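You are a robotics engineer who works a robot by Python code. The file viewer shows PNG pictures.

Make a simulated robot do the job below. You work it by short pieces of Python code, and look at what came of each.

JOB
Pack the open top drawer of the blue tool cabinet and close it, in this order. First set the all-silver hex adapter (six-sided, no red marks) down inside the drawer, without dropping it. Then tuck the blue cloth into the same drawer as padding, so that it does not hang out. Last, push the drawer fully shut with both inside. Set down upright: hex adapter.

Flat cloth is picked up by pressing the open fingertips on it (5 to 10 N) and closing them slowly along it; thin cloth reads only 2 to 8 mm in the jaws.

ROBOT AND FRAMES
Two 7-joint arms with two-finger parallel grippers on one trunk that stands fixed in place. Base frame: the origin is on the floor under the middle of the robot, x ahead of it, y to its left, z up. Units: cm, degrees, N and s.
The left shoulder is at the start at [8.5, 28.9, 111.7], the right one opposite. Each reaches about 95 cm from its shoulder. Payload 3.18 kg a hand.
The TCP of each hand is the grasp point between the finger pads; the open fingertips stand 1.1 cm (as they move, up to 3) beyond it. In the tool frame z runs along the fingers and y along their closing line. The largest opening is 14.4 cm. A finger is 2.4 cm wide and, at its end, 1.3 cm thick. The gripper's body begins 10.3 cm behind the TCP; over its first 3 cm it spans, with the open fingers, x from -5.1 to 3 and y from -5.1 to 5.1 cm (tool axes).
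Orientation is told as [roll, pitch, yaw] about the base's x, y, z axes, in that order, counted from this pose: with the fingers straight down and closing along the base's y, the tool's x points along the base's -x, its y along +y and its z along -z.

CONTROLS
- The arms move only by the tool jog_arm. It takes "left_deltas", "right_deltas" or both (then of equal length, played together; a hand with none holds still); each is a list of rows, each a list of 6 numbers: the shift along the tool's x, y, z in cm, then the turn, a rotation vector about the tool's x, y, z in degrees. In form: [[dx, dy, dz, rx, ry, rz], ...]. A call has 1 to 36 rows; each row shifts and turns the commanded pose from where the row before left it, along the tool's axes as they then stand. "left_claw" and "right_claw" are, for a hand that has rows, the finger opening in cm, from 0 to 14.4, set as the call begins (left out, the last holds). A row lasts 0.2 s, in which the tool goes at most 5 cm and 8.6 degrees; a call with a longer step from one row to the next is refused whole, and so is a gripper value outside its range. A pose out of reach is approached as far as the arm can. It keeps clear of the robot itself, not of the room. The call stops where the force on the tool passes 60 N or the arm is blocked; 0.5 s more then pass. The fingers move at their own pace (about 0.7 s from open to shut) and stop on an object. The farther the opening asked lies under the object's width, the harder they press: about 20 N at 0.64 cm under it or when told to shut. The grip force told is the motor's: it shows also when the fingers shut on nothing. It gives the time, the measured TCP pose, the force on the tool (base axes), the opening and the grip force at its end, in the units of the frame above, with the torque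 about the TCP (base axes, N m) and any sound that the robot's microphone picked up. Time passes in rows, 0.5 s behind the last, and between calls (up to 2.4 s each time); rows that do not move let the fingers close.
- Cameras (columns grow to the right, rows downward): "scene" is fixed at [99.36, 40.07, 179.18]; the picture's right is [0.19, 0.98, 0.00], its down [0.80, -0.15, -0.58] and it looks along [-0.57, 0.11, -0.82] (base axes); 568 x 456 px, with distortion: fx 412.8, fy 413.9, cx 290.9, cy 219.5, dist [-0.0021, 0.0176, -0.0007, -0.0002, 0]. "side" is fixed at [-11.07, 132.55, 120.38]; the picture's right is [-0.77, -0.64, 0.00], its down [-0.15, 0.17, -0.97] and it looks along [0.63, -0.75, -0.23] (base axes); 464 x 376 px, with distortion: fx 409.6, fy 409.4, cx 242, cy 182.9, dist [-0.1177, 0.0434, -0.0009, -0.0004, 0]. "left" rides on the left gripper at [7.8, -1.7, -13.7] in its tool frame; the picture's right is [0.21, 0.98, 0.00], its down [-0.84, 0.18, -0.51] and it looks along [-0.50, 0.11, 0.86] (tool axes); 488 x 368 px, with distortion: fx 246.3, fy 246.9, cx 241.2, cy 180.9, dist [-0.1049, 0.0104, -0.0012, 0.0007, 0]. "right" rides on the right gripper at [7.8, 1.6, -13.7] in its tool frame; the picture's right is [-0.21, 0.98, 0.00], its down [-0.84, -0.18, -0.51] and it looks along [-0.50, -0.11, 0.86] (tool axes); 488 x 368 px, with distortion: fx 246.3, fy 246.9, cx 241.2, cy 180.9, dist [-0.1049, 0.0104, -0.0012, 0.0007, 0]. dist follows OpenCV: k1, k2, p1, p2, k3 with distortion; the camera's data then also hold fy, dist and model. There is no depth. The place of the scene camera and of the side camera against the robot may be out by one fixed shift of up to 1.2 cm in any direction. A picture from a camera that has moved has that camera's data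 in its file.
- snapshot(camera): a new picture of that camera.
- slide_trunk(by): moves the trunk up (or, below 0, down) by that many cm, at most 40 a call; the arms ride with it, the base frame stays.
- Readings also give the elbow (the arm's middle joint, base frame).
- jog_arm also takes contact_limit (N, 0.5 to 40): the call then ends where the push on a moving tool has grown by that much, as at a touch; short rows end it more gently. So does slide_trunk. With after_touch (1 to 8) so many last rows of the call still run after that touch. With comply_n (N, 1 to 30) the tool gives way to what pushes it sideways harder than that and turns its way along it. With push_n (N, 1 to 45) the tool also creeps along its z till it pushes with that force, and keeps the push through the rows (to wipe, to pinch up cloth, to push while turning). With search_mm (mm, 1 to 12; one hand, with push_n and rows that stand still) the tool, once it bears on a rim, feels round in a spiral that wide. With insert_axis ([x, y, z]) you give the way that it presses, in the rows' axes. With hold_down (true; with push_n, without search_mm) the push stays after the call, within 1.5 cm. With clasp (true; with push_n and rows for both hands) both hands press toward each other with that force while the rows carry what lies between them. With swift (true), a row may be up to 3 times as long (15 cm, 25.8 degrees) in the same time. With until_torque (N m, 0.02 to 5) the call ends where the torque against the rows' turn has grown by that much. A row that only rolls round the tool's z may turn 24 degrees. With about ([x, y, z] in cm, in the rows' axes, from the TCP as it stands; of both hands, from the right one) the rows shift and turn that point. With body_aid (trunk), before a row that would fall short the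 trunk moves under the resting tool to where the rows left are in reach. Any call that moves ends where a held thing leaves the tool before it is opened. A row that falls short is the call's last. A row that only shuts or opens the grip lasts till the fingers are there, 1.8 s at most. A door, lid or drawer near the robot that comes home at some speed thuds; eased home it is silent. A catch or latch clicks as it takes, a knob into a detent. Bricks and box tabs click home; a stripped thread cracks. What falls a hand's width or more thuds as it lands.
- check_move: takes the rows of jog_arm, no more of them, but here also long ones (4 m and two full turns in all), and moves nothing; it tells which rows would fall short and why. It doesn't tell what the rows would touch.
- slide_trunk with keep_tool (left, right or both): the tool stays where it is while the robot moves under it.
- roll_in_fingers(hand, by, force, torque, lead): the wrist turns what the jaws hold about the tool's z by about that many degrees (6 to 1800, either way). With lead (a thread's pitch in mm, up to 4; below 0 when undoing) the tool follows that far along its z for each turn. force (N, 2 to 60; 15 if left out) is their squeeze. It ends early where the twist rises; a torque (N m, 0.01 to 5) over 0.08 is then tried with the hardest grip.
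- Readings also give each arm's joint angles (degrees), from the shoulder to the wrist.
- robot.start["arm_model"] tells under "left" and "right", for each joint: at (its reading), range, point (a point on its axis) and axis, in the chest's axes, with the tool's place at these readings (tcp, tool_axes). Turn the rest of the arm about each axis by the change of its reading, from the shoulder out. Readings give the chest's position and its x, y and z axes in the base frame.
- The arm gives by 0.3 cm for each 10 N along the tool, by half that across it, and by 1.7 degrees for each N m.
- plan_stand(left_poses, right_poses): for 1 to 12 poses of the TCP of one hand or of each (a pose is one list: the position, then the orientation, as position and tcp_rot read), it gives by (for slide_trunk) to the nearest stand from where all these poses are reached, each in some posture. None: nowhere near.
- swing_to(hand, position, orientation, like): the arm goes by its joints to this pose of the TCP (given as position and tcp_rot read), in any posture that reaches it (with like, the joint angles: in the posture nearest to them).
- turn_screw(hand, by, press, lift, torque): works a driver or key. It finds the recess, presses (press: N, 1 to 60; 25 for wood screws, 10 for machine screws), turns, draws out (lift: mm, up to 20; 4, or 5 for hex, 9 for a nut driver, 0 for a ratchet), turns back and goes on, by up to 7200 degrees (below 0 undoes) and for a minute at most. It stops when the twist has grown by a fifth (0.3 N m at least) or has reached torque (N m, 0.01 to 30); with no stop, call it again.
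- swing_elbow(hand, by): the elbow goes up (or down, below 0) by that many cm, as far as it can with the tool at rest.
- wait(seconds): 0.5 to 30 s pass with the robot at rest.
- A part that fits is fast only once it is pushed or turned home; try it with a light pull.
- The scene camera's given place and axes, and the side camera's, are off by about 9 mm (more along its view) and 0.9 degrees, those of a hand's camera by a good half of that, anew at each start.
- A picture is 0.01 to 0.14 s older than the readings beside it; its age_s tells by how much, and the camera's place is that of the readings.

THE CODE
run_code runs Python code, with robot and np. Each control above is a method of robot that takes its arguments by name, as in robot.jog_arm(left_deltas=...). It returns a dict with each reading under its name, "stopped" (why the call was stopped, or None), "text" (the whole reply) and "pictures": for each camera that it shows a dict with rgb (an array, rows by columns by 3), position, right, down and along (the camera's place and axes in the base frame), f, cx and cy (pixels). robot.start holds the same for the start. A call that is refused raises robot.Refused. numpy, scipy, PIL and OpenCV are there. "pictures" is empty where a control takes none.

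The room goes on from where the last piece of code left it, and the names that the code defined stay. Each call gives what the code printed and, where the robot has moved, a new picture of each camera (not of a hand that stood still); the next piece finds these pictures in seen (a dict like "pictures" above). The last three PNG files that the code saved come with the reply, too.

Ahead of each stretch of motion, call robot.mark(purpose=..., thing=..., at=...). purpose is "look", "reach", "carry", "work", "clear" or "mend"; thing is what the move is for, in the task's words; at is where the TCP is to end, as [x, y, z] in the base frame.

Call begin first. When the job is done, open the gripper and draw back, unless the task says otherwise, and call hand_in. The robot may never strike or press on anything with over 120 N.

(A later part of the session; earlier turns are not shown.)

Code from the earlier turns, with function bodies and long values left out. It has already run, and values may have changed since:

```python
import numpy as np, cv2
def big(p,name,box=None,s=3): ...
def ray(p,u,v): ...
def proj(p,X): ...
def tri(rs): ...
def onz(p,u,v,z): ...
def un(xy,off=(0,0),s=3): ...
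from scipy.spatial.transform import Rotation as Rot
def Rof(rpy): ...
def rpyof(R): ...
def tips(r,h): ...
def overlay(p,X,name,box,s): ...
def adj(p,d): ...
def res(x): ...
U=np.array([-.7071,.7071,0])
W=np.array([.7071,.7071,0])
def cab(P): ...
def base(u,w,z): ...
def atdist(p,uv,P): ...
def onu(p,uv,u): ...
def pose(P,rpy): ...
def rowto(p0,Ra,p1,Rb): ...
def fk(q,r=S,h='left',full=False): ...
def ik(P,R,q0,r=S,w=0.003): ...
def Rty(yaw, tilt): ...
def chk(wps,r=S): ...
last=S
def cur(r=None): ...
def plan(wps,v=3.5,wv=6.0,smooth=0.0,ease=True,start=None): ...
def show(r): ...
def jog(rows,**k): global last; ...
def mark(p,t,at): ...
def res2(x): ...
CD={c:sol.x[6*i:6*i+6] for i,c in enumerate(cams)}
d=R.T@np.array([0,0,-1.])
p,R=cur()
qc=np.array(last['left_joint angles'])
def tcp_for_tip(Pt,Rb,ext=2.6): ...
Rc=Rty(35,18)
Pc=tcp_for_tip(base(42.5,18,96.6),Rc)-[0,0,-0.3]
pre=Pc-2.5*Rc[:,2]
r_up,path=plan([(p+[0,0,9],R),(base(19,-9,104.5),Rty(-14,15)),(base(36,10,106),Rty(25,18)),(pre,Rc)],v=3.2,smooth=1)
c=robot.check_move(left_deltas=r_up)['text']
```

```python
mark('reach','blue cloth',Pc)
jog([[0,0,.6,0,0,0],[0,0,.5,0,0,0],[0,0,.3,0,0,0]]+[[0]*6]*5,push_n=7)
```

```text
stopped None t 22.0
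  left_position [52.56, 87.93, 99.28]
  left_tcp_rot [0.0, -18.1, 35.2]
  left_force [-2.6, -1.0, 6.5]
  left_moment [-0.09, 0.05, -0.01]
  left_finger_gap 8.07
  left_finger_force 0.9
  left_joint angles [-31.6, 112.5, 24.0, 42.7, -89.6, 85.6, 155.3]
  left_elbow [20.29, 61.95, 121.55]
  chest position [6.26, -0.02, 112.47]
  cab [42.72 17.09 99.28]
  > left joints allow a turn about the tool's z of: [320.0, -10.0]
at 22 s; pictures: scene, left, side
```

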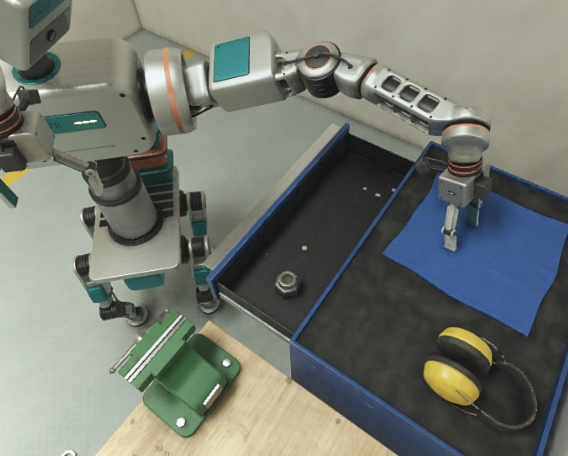

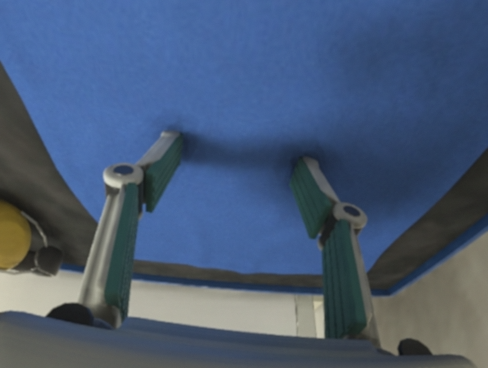

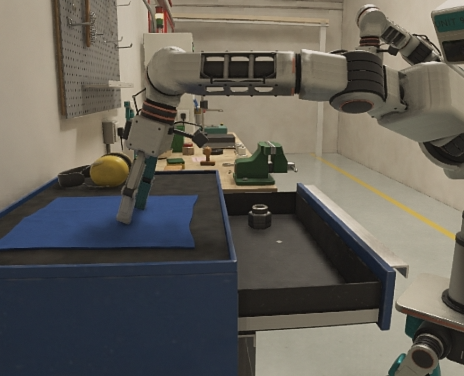

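```python
mark('work','blue cloth',cur()[0])
for g,n in((5.2,1),(2.5,1),(0.0,3)):
    jog([[0]*6]*n,left_claw=g,push_n=7)
    if last['stopped']:break
```

```text
stopped None t 27.2
  left_position [52.61, 88.05, 99.49]
  left_tcp_rot [-0.4, -18.4, 35.2]
  left_force [0.1, -1.3, 7.9]
  left_moment [-0.06, -0.04, 0.02]
  left_finger_gap 5.08
  left_finger_force 0.0
  left_joint angles [-30.7, 112.2, 23.6, 43.2, -89.7, 85.3, 155.5]
  left_elbow [20.26, 62.04, 121.77]
  chest position [6.27, -0.04, 112.47]
  cab [42.77 17.21 99.49]
  > left joints allow a turn about the tool's z of: [320.0, -10.0]
stopped None t 32.4
  left_position [52.49, 87.97, 99.37]
  left_tcp_rot [-0.2, -18.0, 34.9]
  left_force [-1.0, -0.9, 7.0]
  left_moment [-0.06, 0.02, -0.02]
  left_finger_gap 2.23
  left_finger_force 0.0
  left_joint angles [-32.0, 112.9, 23.7, 41.8, -88.6, 85.8, 154.3]
  left_elbow [20.95, 61.89, 121.94]
  chest position [6.27, -0.02, 112.47]
  cab [42.79 17.07 99.37]
  > left joints allow a turn about the tool's z of: [320.0, -10.0]
stopped None t 38.0
  left_position [52.58, 87.88, 99.32]
  left_tcp_rot [-0.3, -18.3, 34.8]
  left_force [0.5, -0.7, 7.0]
  left_moment [0.02, -0.01, 0.03]
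  left_finger_gap 0.81
  left_finger_force 10.1
  left_joint angles [-31.1, 112.4, 23.3, 42.8, -88.8, 85.1, 154.9]
  left_elbow [20.33, 61.96, 121.82]
  chest position [6.27, -0.04, 112.47]
  cab [42.67 17.07 99.32]
  > left joints allow a turn about the tool's z of: [320.0, -10.0]
at 38 s; pictures: scene, left, side
```

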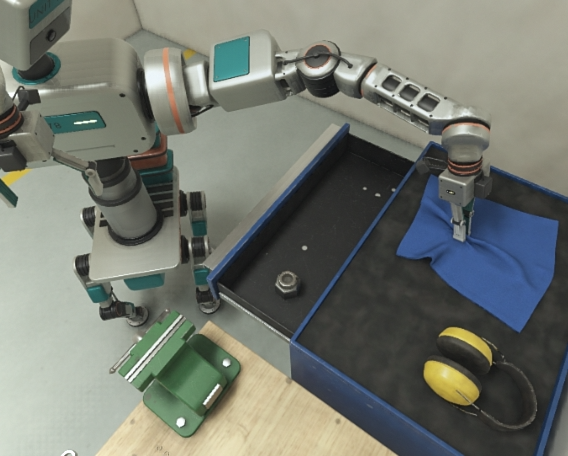

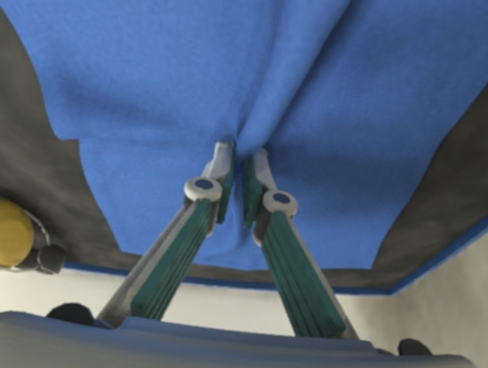

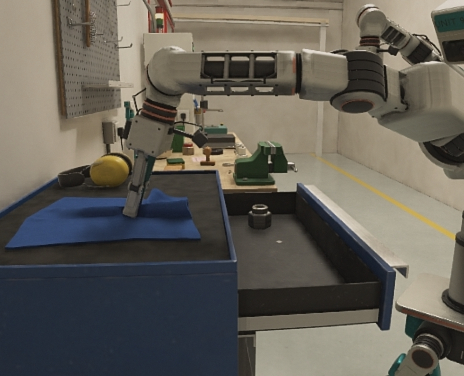

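```python
p,R=cur();qc=np.array(last['left_joint angles'])
HC=base(47,-11.5,122)
wps=[(p-3*R[:,2],R),(base(43,12,113),Rty(25,18)),(base(44,2,122),Rty(-5,14)),(HC,Rty(-42,8))]
rows,path=plan(wps,v=2.6,wv=5,smooth=1)
q=qc
for P,Rb in path:q,e=ik(P,Rb,q,last)
print(q,e)
c=robot.check_move(left_deltas=rows)['text'];print(len(rows),c)
if 'every row' in c:
    mark('carry','blue cloth',HC)
    jog(rows,left_claw=0.0)
```

```text
[  37.25  130.83  -20.84   75.57 -100.49  135.89   63.35] 6.139318483252567e-05
22 every row is in reach
stopped None t 43.0
  left_position [29.42, 70.74, 121.63]
  left_tcp_rot [-0.3, -7.8, -41.5]
  left_force [-0.7, 0.1, -0.8]
  left_moment [-0.02, -0.02, 0.07]
  left_finger_gap 0.75
  left_finger_force 9.4
  left_joint angles [37.2, 130.6, -20.5, 75.6, -101.1, 136.4, 63.7]
  left_elbow [0.07, 57.24, 133.54]
  chest position [6.45, 0.05, 112.32]
  cab [ 46.92 -11.43 121.63]
  > left joints allow a turn about the tool's z of: [230.0, -120.0]
at 43 s; pictures: scene, left, side
```

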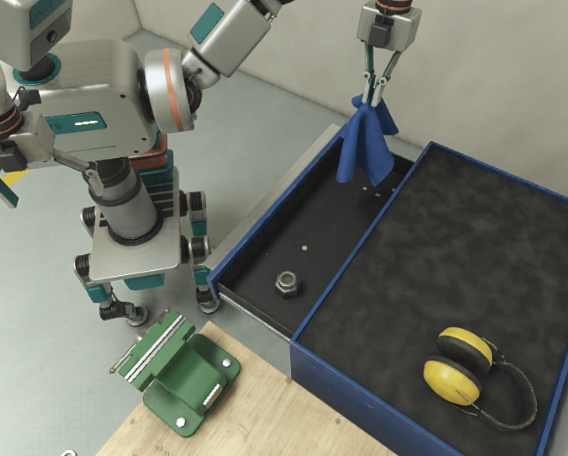

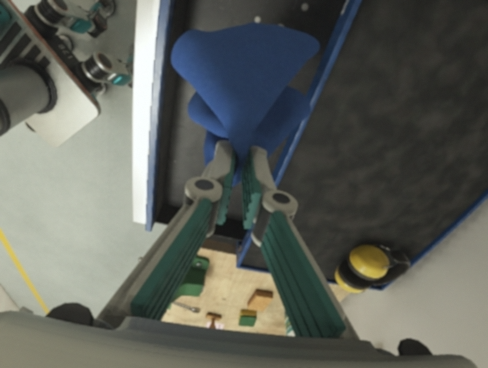

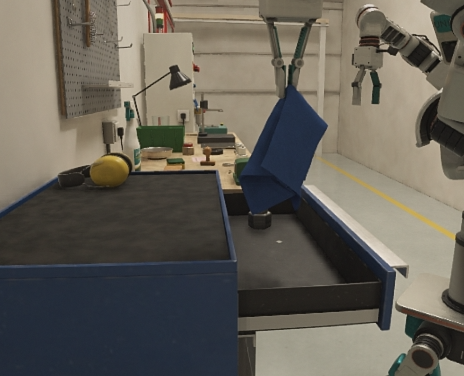

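```python
P2=dict(seen)
big(P2['scene'],'a.png',(310,60,430,220),7)
big(P2['side'],'b.png',(215,60,345,240),6)
big(P2['left'],'c.png',(140,0,360,200),5)
sd=adj(P2['side'],CD['side']);sc=adj(P2['scene'],CD['scene']);lf=adj(P2['left'],CD['left'])
for xy in((239,180),(255,214),(298,195),(327,125)):
    print(xy,[cab(onu(sd,xy,u)) for u in(40,47,54)])
```

```text
(239, 180) [array([ 40.  ,  -3.33, 102.5 ]), array([ 47.  ,  -2.7 , 104.04]), array([ 54.  ,  -2.07, 105.57])]
(255, 214) [array([40.  , -6.63, 95.22]), array([47.  , -5.72, 97.38]), array([54.  , -4.8 , 99.55])]
(298, 195) [array([ 40.  , -15.6 ,  99.04]), array([ 47.  , -13.91, 100.88]), array([ 54.  , -12.22, 102.71])]
(327, 125) [array([ 40.  , -21.19, 113.48]), array([ 47.  , -19.01, 114.06]), array([ 54.  , -16.83, 114.64])]
at 43 s; pictures: a.png, b.png, c.png
```

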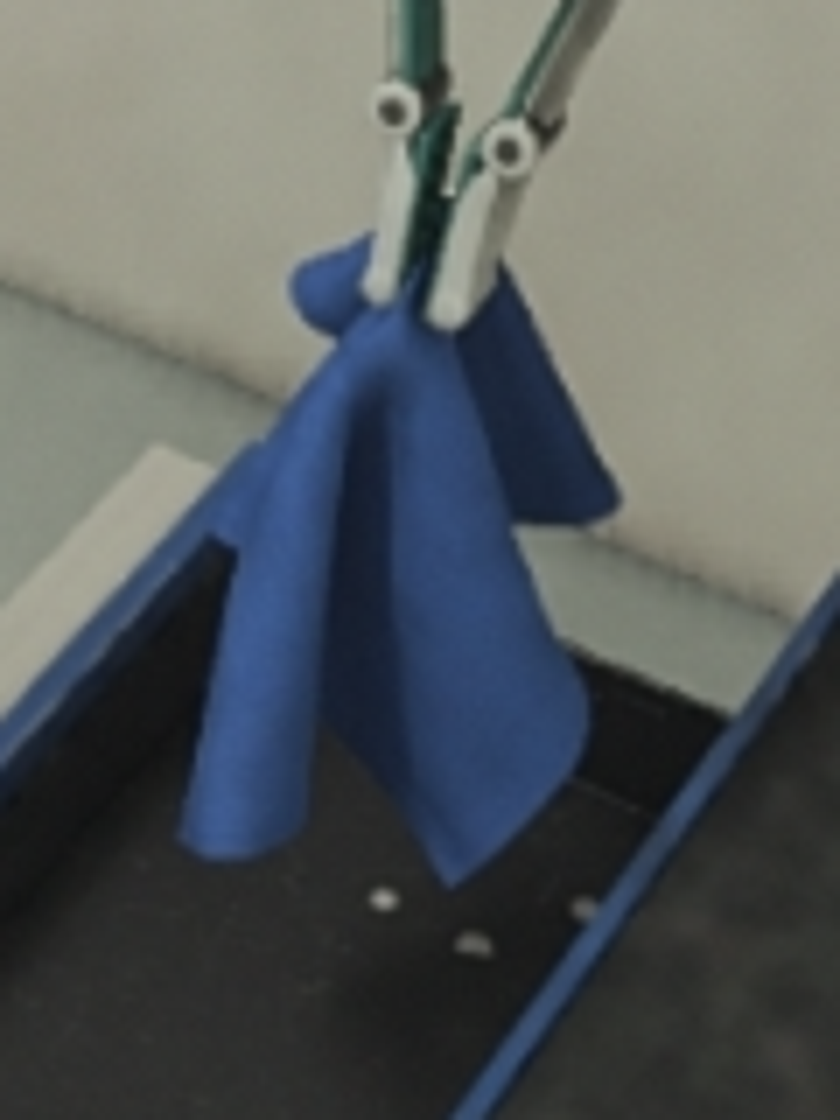

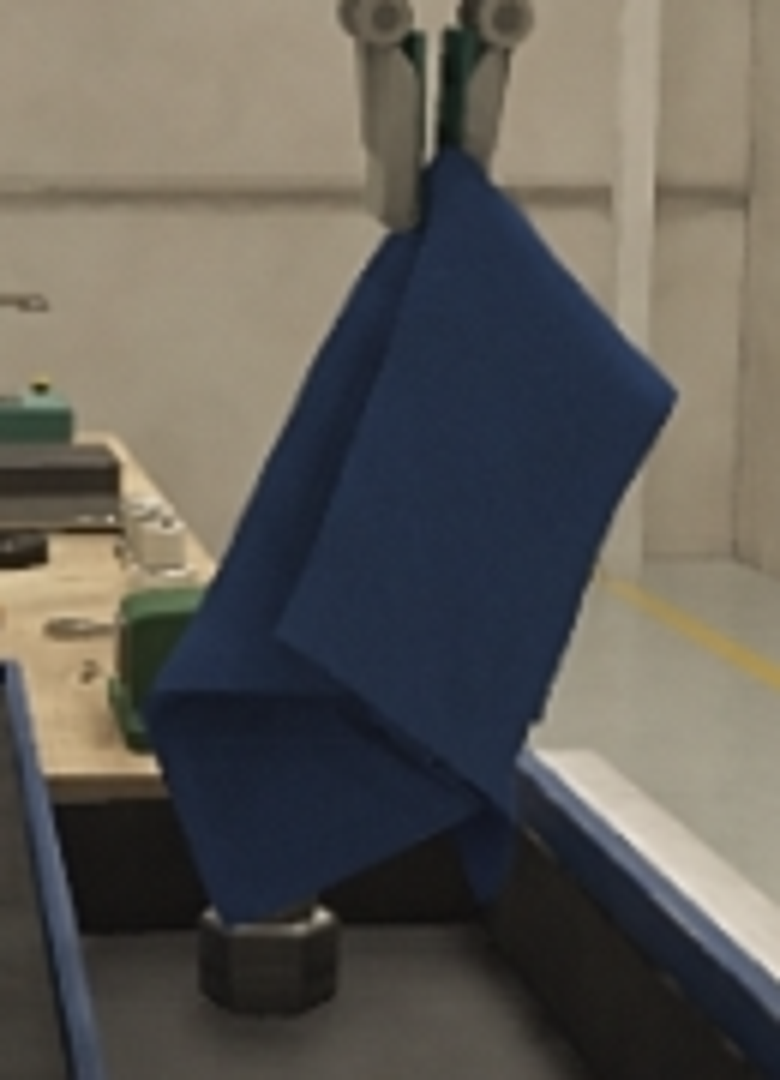

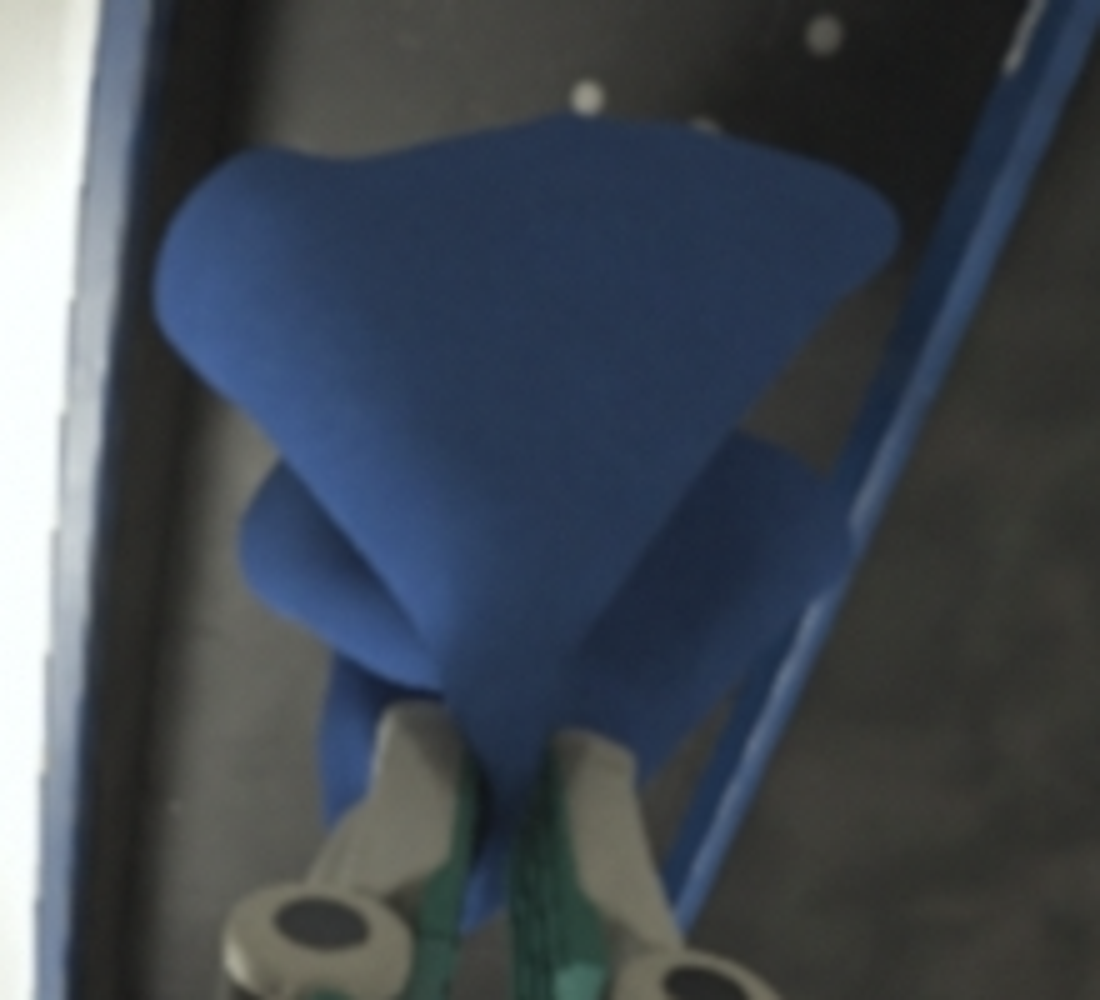

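```python
p,R=cur();qc=np.array(last['left_joint angles'])
Rl=Rty(-45,8)
wps=[(base(47.5,-12.3,113),Rl),(base(42,-11.6,103),Rl),(base(35,-10.8,95),Rl),(base(30,-10.8,90.5),Rl)]
rows,path=plan(wps,v=2.0,wv=5,smooth=1)
q=qc
for P,Rb in path:q,e=ik(P,Rb,q,last)
print(q,e,fk(q,last,full=True)[2][3])
c=robot.check_move(left_deltas=rows)['text'];print(len(rows),c)
if 'every row' in c:
    mark('carry','blue cloth',wps[-1][0])
    jog(rows)
```

```text
[  66.55  100.77  -56.76  110.31 -110.01   98.78  115.59] 4.019835517270258e-05 [  5.79  65.16 115.72]
21 every row is in reach
stopped None t 50.5
  left_position [41.77, 58.99, 90.62]
  left_tcp_rot [0.1, -8.0, -45.0]
  left_force [-0.4, 1.3, -0.3]
  left_moment [0.01, -0.01, 0.04]
  left_finger_gap 0.71
  left_finger_force 9.9
  left_joint angles [65.9, 100.6, -56.1, 110.3, -110.2, 98.8, 115.7]
  left_elbow [5.46, 65.27, 116.07]
  chest position [6.42, 0.04, 112.37]
  cab [ 29.88 -11.    90.62]
  > left joints allow a turn about the tool's z of: [290.0, -50.0]
at 51 s; pictures: scene, left, side
```

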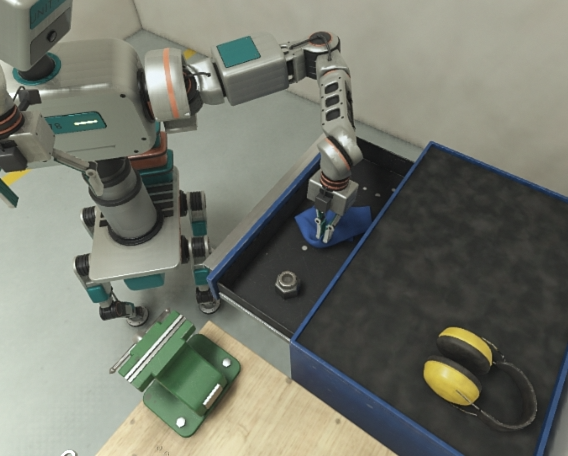

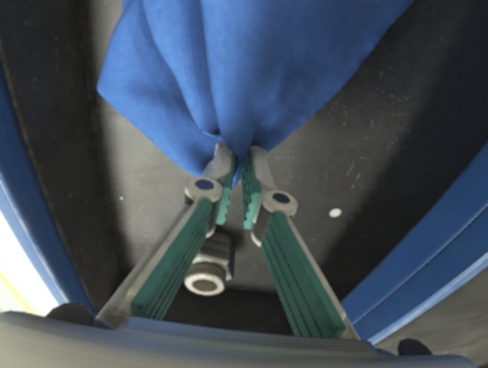

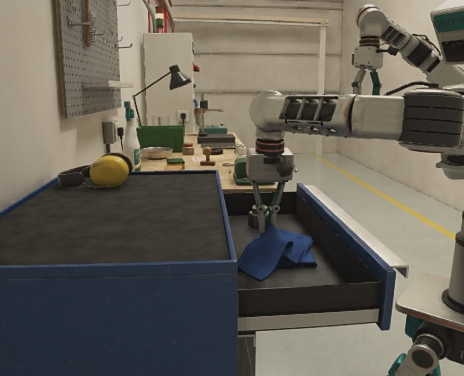

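```python
p,R=cur();qc=np.array(last['left_joint angles'])
CL=base(21.5,-11.2,88.4)
def Rpush(yaw,tilt,lean): # lean>0: fingers point back toward the robot (-W)
    return Rot.from_rotvec(np.radians(lean)*U).as_matrix()@Rty(yaw,tilt)
print(Rpush(-45,0,10)[:,2]@W)
for u,yaw,tilt,lean in((33.5,-45,8,0),(33.5,-45,0,0),(33.5,-45,8,10),(33.5,-45,0,10),(33.5,-45,0,18),(38,-45,8,0),(42,-45,8,5),(24,-45,0,0),(24,-45,0,10)):
    Rq=Rpush(yaw,tilt,lean)
    wps=[(CL,R),(CL+[0,0,10.5],R),(base(u,-31.5,99),Rq),(base(u,-32.5,92),Rq),(base(u,-5,92),Rq)]
    q=qc;out=[];st=(p,R)
    for wp in wps:
        rows,path=plan([wp],start=st);st=wp
        for P,Rb in path:q,e=ik(P,Rb,q,last)
        out.append((np.round(q).astype(int).tolist(),round(float(e),1)))
    print((u,yaw,tilt,lean),chk(wps,last));print('   ',out[2:])
```

```text
-0.17364486403816803
(33.5, -45, 8, 0) left hand would fall short: row 4 (row 4: joint 4 at its end (1 is at the shoulder); short by 6.8 cm and 0.0 degrees; another posture of the arm reaches the last pose; with body_aid the robot looks for a place from which the rows are in reach)
    [([91, 122, -57, 142, -101, 116, 121], 1.0), ([96, 122, -77, 142, -108, 108, 121], 3.4), ([92, 96, -76, 96, -119, 111, 100], 0.0)]
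(33.5, -45, 0, 0) left hand would fall short: row 4 (row 4: joint 4 at its end (1 is at the shoulder); short by 7.2 cm and 0.0 degrees; another posture of the arm reaches the last pose; with body_aid the robot looks for a place from which the rows are in reach)
    [([87, 114, -53, 142, -110, 127, 122], 1.3), ([96, 114, -76, 142, -116, 120, 124], 3.7), ([93, 92, -76, 97, -130, 121, 98], 0.0)]
(33.5, -45, 8, 10) every row is in reach
    [([88, 119, -59, 138, -98, 119, 119], 0.0), ([89, 121, -74, 142, -101, 105, 124], 0.3), ([80, 91, -64, 86, -120, 123, 90], 0.0)]
(33.5, -45, 0, 10) every row is in reach
    [([84, 113, -54, 138, -106, 129, 120], 0.0), ([85, 115, -70, 142, -108, 114, 126], 0.5), ([79, 87, -61, 86, -134, 134, 86], 0.0)]
(33.5, -45, 0, 18) every row is in reach
    [([82, 111, -56, 133, -104, 132, 116], 0.0), ([83, 113, -70, 137, -104, 116, 123], 0.0), ([82, 82, -63, 77, -142, 147, 72], 0.0)]
(38, -45, 8, 0) left hand would fall short: row 4 (row 4: joint 4 at its end (1 is at the shoulder); short by 4.3 cm and 0.0 degrees; another posture of the arm reaches the last pose; with body_aid the robot looks for a place from which the rows are in reach)
    [([92, 132, -60, 142, -101, 115, 111], 0.2), ([98, 132, -78, 142, -108, 109, 110], 2.5), ([92, 101, -76, 95, -118, 111, 94], 0.0)]
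(42, -45, 8, 5) every row is in reach
    [([89, 136, -63, 136, -101, 118, 100], 0.0), ([93, 138, -78, 141, -106, 108, 104], 0.0), ([82, 101, -70, 88, -115, 115, 85], 0.0)]
(24, -45, 0, 0) left hand would fall short: row 4 (row 4: joint 4 at its end (1 is at the shoulder); short by 5.2 cm and 0.0 degrees; another posture of the arm reaches the last pose; with body_aid the robot looks for a place from which the rows are in reach)
    [([82, 89, -45, 142, -118, 136, 140], 0.3), ([75, 91, -55, 142, -118, 121, 146], 2.7), ([79, 80, -58, 95, -138, 127, 104], 0.0)]
(24, -45, 0, 10) every row is in reach
    [([80, 90, -47, 136, -111, 133, 137], 0.0), ([74, 94, -56, 141, -110, 115, 145], 0.0), ([84, 75, -63, 85, -139, 137, 93], 0.0)]
at 51 s; pictures: scene, side
```

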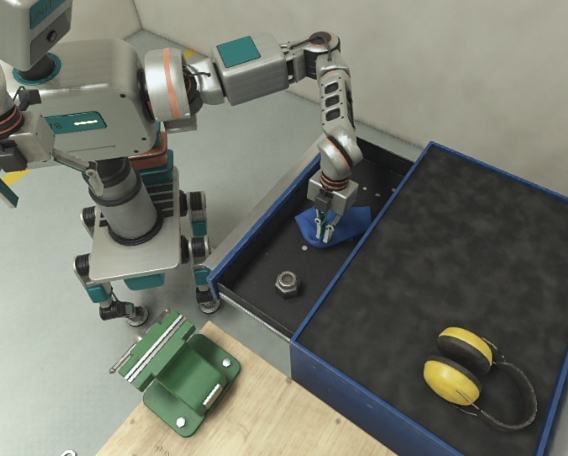

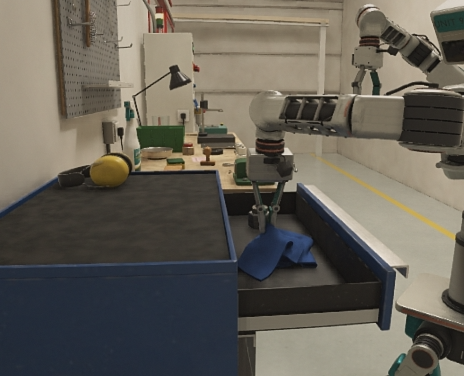

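```python
rows,path=plan([(CL,R)],v=2.0)
mark('carry','blue cloth',CL)
jog(rows)
if not last['stopped']:
    p,R=cur()
    up=base(23.5,-13,100.5)
    mark('clear','blue cloth',up)
    rows,path=plan([(p+[0,0,5],R),(up,R)],v=2.8,smooth=1)
    jog([[0]*6]*2+rows,left_claw=4.5)
```

```text
stopped None t 52.5
  left_position [47.66, 53.15, 88.37]
  left_tcp_rot [0.1, -7.9, -45.2]
  left_force [-0.4, -0.1, 1.9]
  left_moment [0.04, 0.06, 0.03]
  left_finger_gap 0.71
  left_finger_force 9.4
  left_joint angles [65.2, 87.3, -52.8, 109.5, -120.1, 104.1, 123.9]
  left_elbow [13.01, 65.27, 111.25]
  chest position [6.4, 0.03, 112.37]
  cab [ 21.59 -10.97  88.37]
  > left joints allow a turn about the tool's z of: [290.0, -40.0]
stopped None t 55.2
  left_position [44.65, 53.16, 100.35]
  left_tcp_rot [0.2, -8.0, -45.1]
  left_force [0.5, -1.3, -0.8]
  left_moment [0.03, -0.02, -0.02]
  left_finger_gap 4.44
  left_finger_force 0.1
  left_joint angles [76.2, 87.9, -44.5, 110.5, -127.2, 130.6, 112.0]
  left_elbow [12.63, 65.55, 112.71]
  chest position [6.42, 0.03, 112.37]
  cab [ 23.72 -13.09 100.35]
  > left joints allow a turn about the tool's z of: [280.0, -60.0]
at 55 s; pictures: scene, left, side
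```

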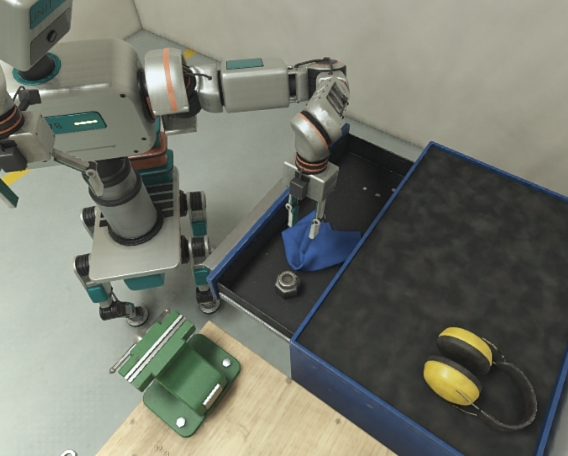

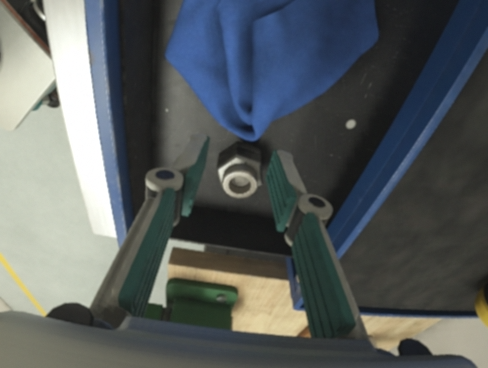

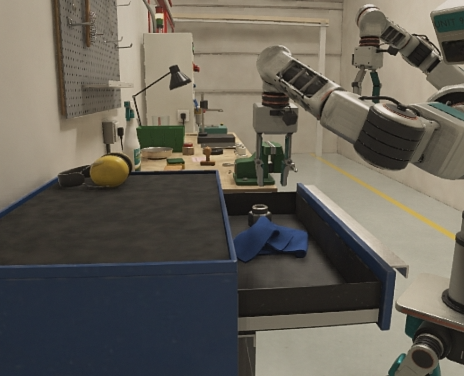

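```python
P3=dict(seen)
big(P3['scene'],'a.png',(250,190,390,320),8)
big(P3['side'],'b.png',(210,175,350,285),8)
sd=adj(P3['side'],CD['side']);sc=adj(P3['scene'],CD['scene']);lf=adj(P3['left'],CD['left'])
for xy in((265,217),(272,224),(300,231),(236,240)):
    print(xy,[cab(onu(sd,xy,u)) for u in(20,28,35,42)])
```

```text
(265, 217) [array([ 20.  , -11.87,  88.12]), array([ 28.  , -10.62,  90.67]), array([35.  , -9.52, 92.9 ]), array([42.  , -8.42, 95.13])]
(272, 224) [array([ 20.  , -13.75,  86.14]), array([ 28.  , -12.35,  88.85]), array([ 35.  , -11.12,  91.22]), array([42.  , -9.89, 93.59])]
(300, 231) [array([ 20.  , -21.31,  83.92]), array([ 28. , -19.3,  86.8]), array([ 35.  , -17.55,  89.32]), array([ 42.  , -15.79,  91.85])]
(236, 240) [array([20.  , -4.29, 82.06]), array([28.  , -3.64, 85.09]), array([35.  , -3.07, 87.74]), array([42. , -2.5, 90.4])]
at 55 s; pictures: a.png, b.png
```

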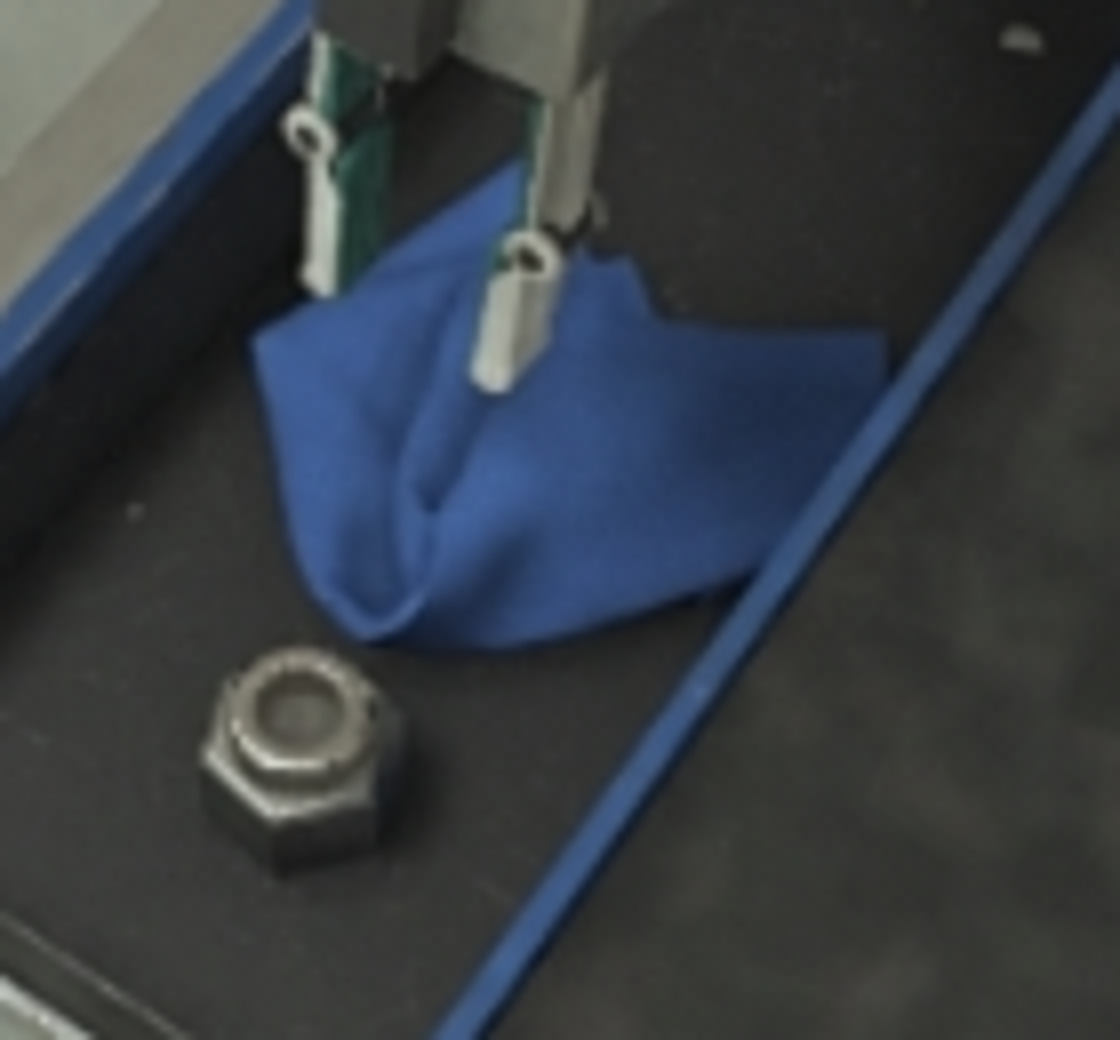

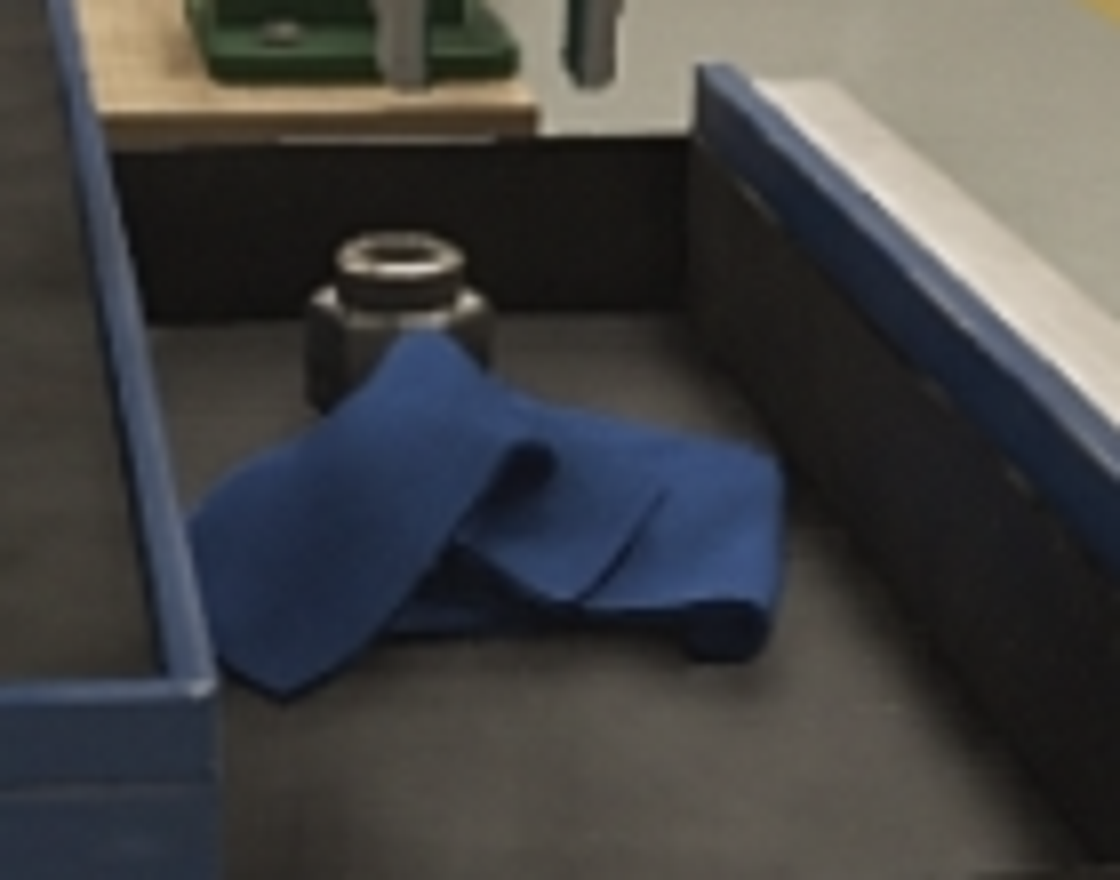

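```python
p,R=cur();qc=np.array(last['left_joint angles'])
Rq=Rpush(-45,5,14)
ST=base(33.5,-32.4,92.0)
wps=[(base(31.5,-28,99.3),Rpush(-45,6,11)),(base(33.3,-32.2,96.8),Rq),(ST,Rq)]
rows,path=plan(wps,v=2.6,wv=5,smooth=1)
print(np.array([cab(x[0]) for x in path]))
q=qc
for P,Rb in path:q,e=ik(P,Rb,q,last)
print(q,e,fk(q,last,full=True)[2][3])
c=robot.check_move(left_deltas=rows)['text'];print(len(rows),c)
if 'every row' in c:
    mark('reach','top drawer',ST)
    jog(rows,left_claw=0.0)
```

```text
[[ 24.18 -13.89 100.35]
 [ 25.08 -15.46 100.33]
 [ 26.31 -17.68 100.26]
 [ 27.47 -19.85 100.15]
 [ 28.57 -21.99 100.  ]
 [ 29.62 -24.08  99.8 ]
 [ 30.62 -26.15  99.56]
 [ 31.58 -28.18  99.27]
 [ 32.62 -30.62  98.37]
 [ 33.29 -32.18  96.9 ]
 [ 33.44 -32.34  94.9 ]
 [ 33.49 -32.39  93.03]
 [ 33.5  -32.4   92.  ]]
[  84.24  118.07  -71.02  139.82 -100.86  107.97  123.49] 9.946531438307998e-05 [ -5.37  62.4  116.8 ]
13 every row is in reach
stopped None t 58.3
  left_position [24.3, 46.37, 92.34]
  left_tcp_rot [-14.0, -4.5, -43.7]
  left_force [-0.4, 0.2, -0.1]
  left_moment [0.01, 0.02, -0.03]
  left_finger_gap 0.03
  left_finger_force 16.1
  left_joint angles [85.5, 116.7, -71.4, 139.5, -101.8, 109.7, 124.1]
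  left_elbow [-4.71, 62.94, 116.33]
  chest position [6.39, -0.04, 112.46]
  cab [ 33.31 -32.28  92.34]
  > left joints allow a turn about the tool's z of: [290.0, -50.0]
at 58 s; pictures: scene, left, side
```

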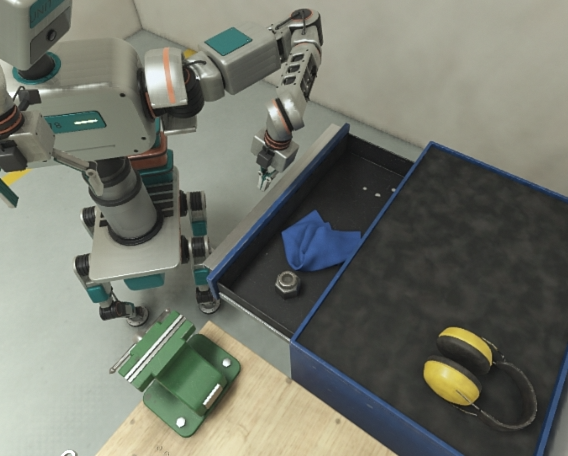

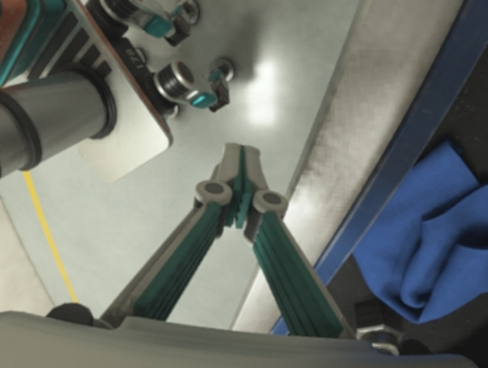

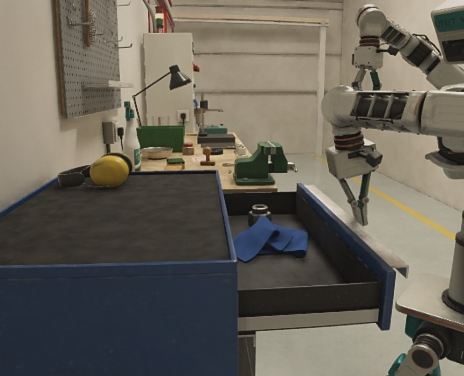

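```python
p,R=cur();c0=cab(p)
steps=[.5,.6,.6,.7,.9]+[1.2]*13+[.9,.6,.3]
ws=c0[1]+np.cumsum(steps);print(ws[-1])
rows=[];pp,RR=p,R
for w in ws:
    f=np.clip((w+30)/(18),0,1)
    Pn=base(33.4,w,92.3);Rn=Rpush(-45,5,14*(1-f))
    rows.append([float(x) for x in rowto(pp,RR,Pn,Rn)]);pp,RR=Pn,Rn
c=robot.check_move(left_deltas=rows)['text'];print(len(rows),c)
if 'every row' in c:
    mark('work','top drawer',base(33.4,-5.4,92.3))
    jog(rows)
```

```text
-11.579115000000009
21 every row is in reach
stopped None t 63.0
  left_position [38.9, 60.84, 92.02]
  left_tcp_rot [-0.6, -5.0, -45.1]
  left_force [-2.5, -5.2, -2.4]
  left_moment [0.02, 0.02, -0.04]
  left_finger_gap 0.03
  left_finger_force 15.5
  left_joint angles [77.4, 103.3, -63.5, 111.2, -114.7, 107.9, 109.6]
  left_elbow [3.74, 64.95, 115.13]
  chest position [6.46, -0.15, 112.05]
  cab [ 33.22 -11.72  92.02]
  > left joints allow a turn about the tool's z of: [280.0, -60.0]
at 63 s; pictures: scene, left, side
```

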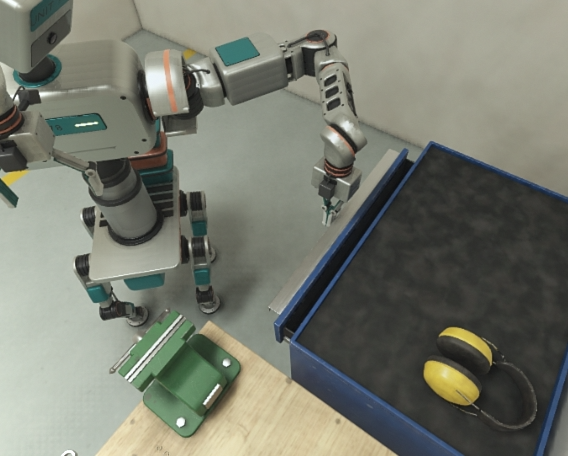

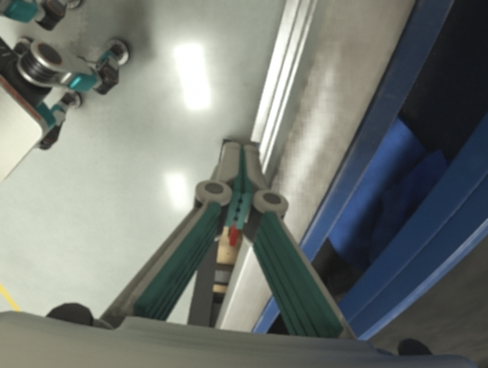

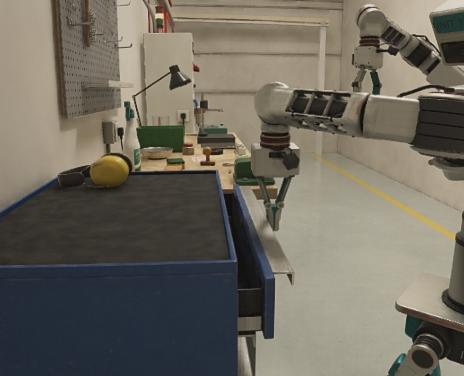

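```python
p,R=cur();d=R.T@W
rows=[list(map(float,d*s))+[0,0,0] for s in [.5]*10+[.3]*10]
mark('work','top drawer',base(33.3,-5.4,92.1))
jog(rows,contact_limit=16)
```

```text
stopped stopped in row 17 (left hand): the force on the tool changed by as much as was asked; the commanded pose now lies on the row's line, as far along as the tool got t 66.8
  left_position [42.82, 65.16, 92.12]
  left_tcp_rot [-0.4, -5.2, -45.0]
  left_force [-4.6, -1.4, -0.9]
  left_moment [-0.01, -0.02, 0.06]
  left_finger_gap 0.03
  left_finger_force 16.7
  left_joint angles [74.6, 96.4, -59.2, 98.3, -119.4, 112.2, 101.5]
  left_elbow [7.97, 65.44, 113.67]
  chest position [6.43, -0.14, 112.05]
  cab [33.5  -5.9  92.12]
  > left joints allow a turn about the tool's z of: [270.0, -70.0]
  > heard: click
  > stopped in row 17 (left hand): the force on the tool changed by as much as was asked; the commanded pose now lies on the row's line, as far along as the tool got
at 67 s; pictures: scene, left, side
```

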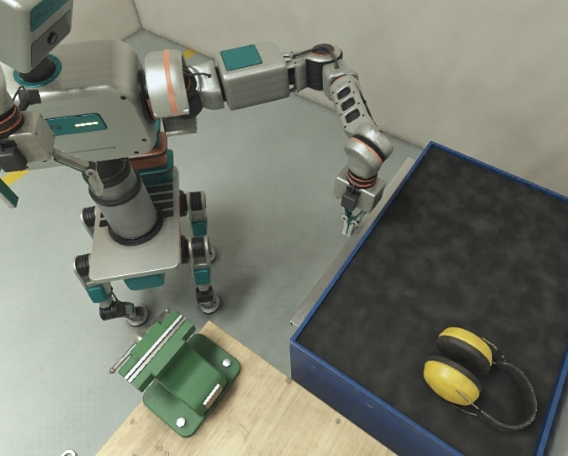

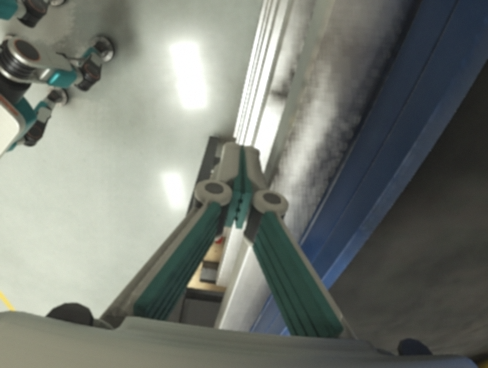

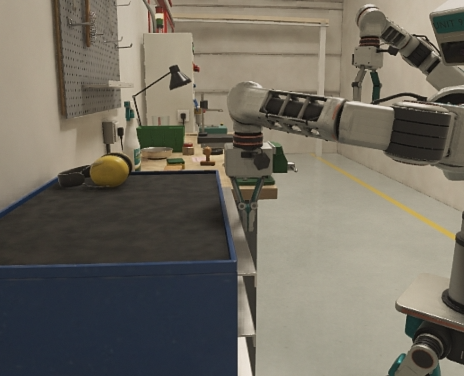

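```python
P4=dict(seen)
big(P4['side'],'a.png',(200,225,290,376),7)
rr=robot.snapshot(camera='right')['pictures']['right']
big(rr,'b.png',(290,0,488,200),5)
big(P4['scene'],'c.png',(270,130,450,380),4)
sd=adj(P4['side'],CD['side']);sc=adj(P4['scene'],CD['scene'])
```

```text
at 67 s; pictures: a.png, b.png, c.png
```

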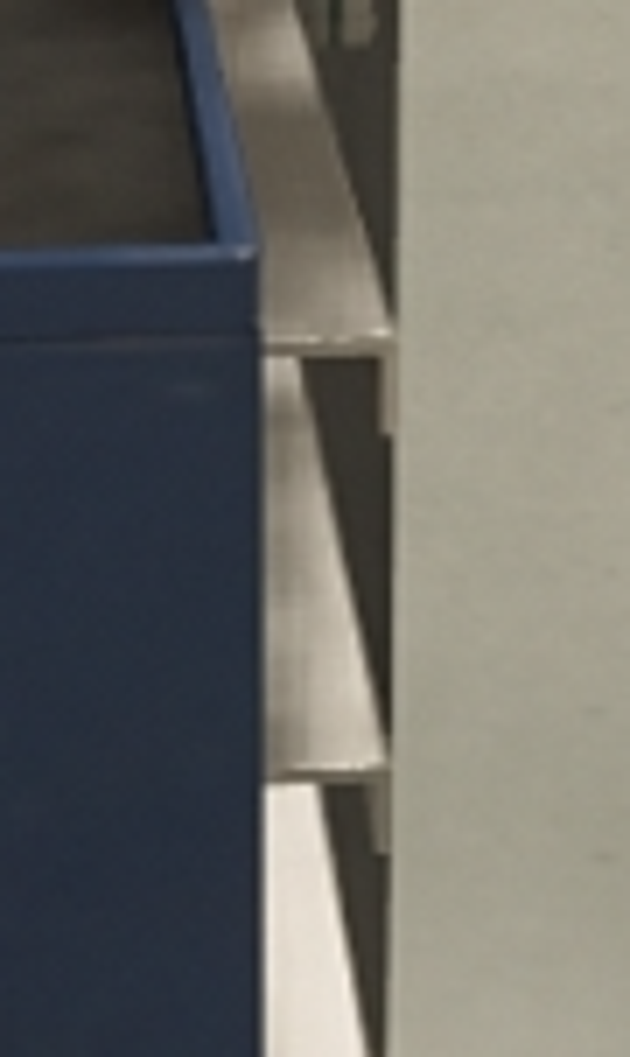

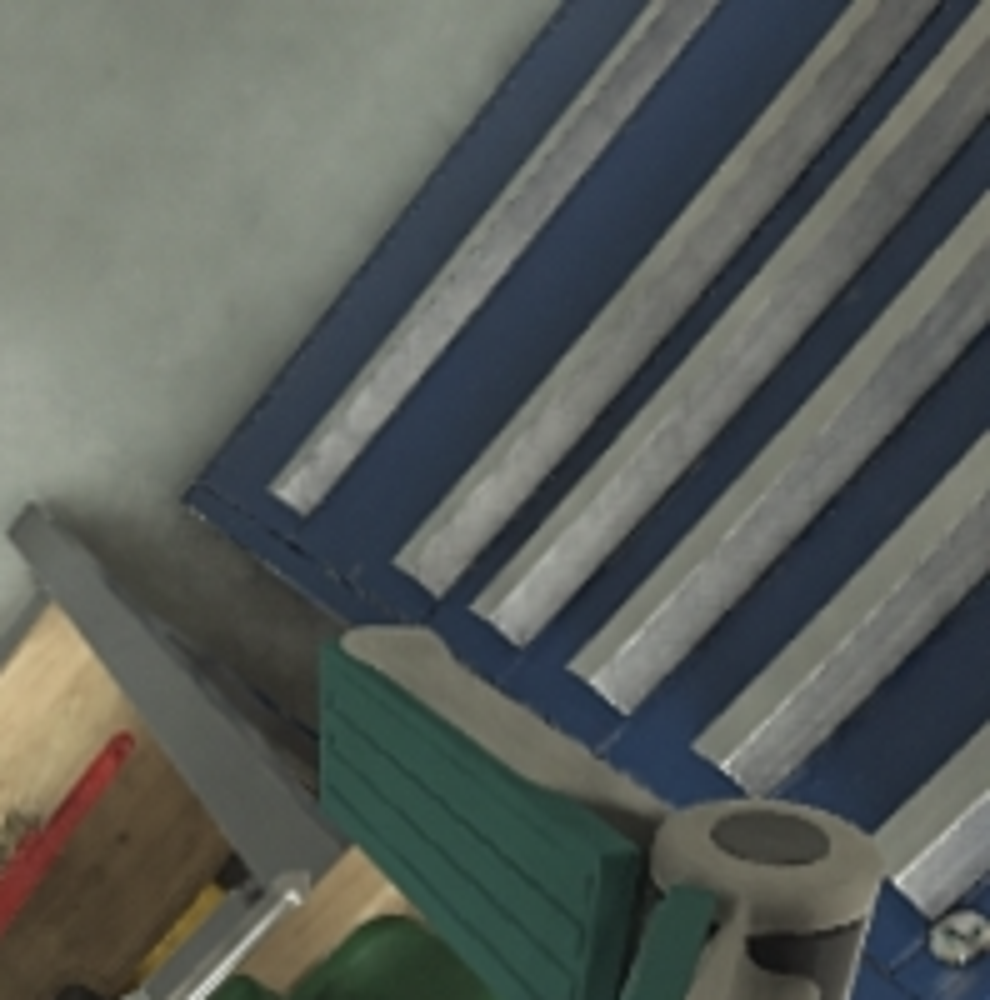

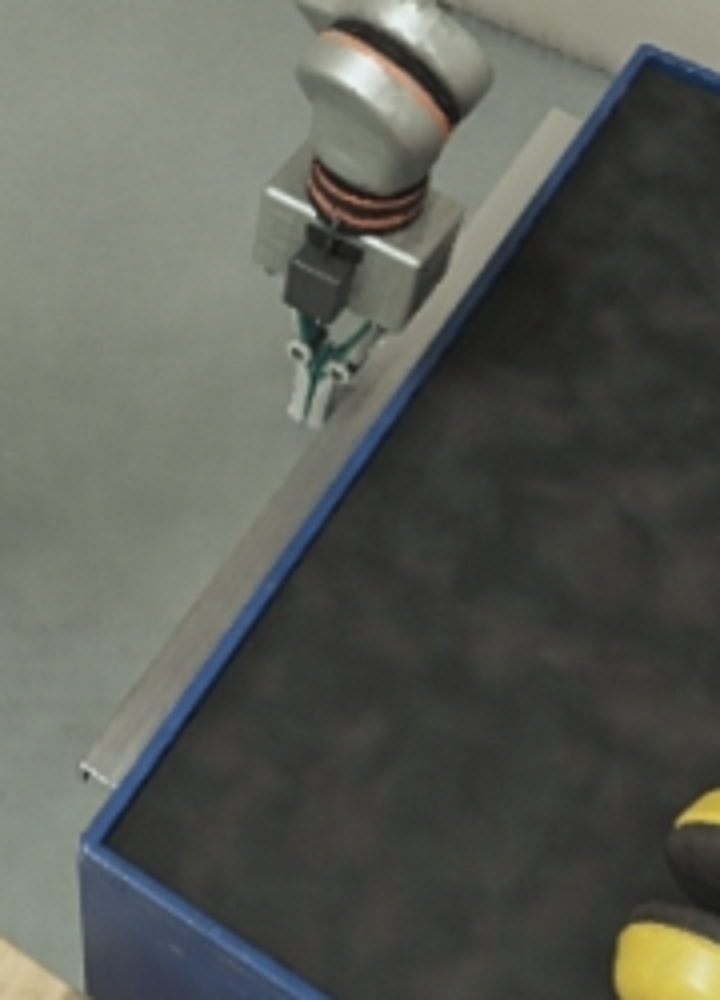

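```python
p,R=cur()
END=base(33.5,-16,110)
mark('clear','top drawer',END)
rows1,path=plan([(base(33.5,-9,93.5),R),(base(33.5,-13.5,101),R)],v=2.8,smooth=1)
rows2,_=plan([(END,R)],v=2.8,start=path[-1])
print(robot.check_move(left_deltas=rows1+rows2)['text'])
jog(rows1)
if not last['stopped']: jog(rows2,left_claw=14.4)
```

```text
every row is in reach
stopped None t 68.7
  left_position [37.7, 59.91, 101.01]
  left_tcp_rot [-0.2, -5.1, -45.1]
  left_force [1.9, -0.3, 0.5]
  left_moment [0.02, -0.01, 0.0]
  left_finger_gap 0.03
  left_finger_force 15.9
  left_joint angles [74.5, 102.9, -46.2, 110.5, -120.0, 127.3, 101.8]
  left_elbow [3.85, 64.68, 116.17]
  chest position [6.47, -0.12, 112.05]
  cab [ 33.41 -13.23 101.01]
  > left joints allow a turn about the tool's z of: [280.0, -70.0]
stopped None t 70.3
  left_position [35.65, 58.02, 110.02]
  left_tcp_rot [-0.1, -5.1, -45.1]
  left_force [-0.7, 0.0, -0.1]
  left_moment [-0.01, 0.01, 0.02]
  left_finger_gap 14.37
  left_finger_force 0.1
  left_joint angles [57.4, 103.3, -17.0, 107.7, -126.5, 146.8, 92.0]
  left_elbow [4.99, 64.28, 119.2]
  chest position [6.46, -0.01, 112.16]
  cab [ 33.52 -16.02 110.02]
  > left joints allow a turn about the tool's z of: [270.0, -90.0]
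at 70 s; pictures: scene, left, side
```

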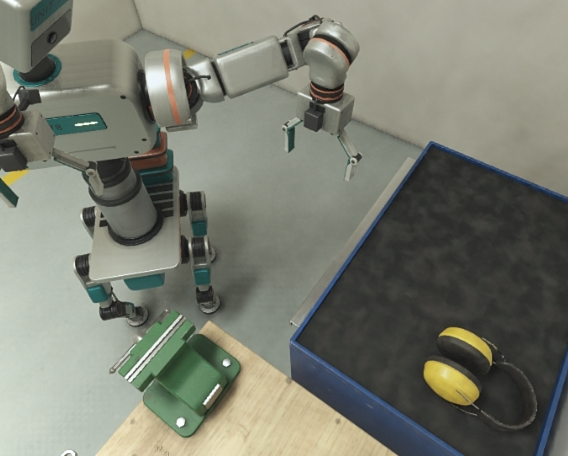

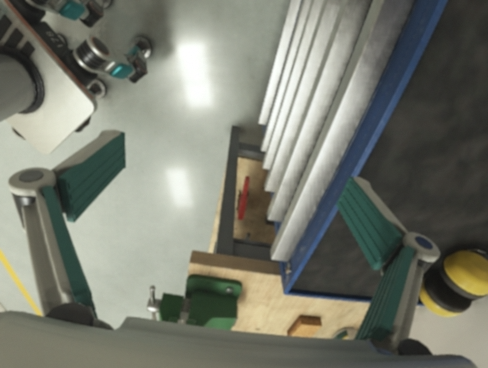

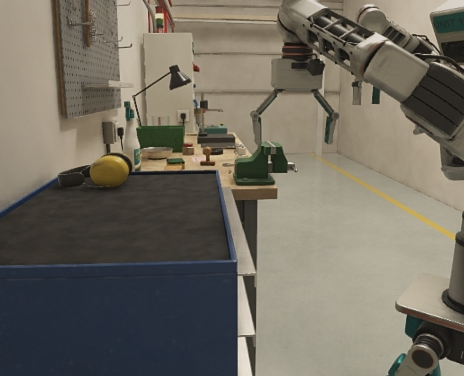

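Request:
hand_in()

```text
Handed in.
```

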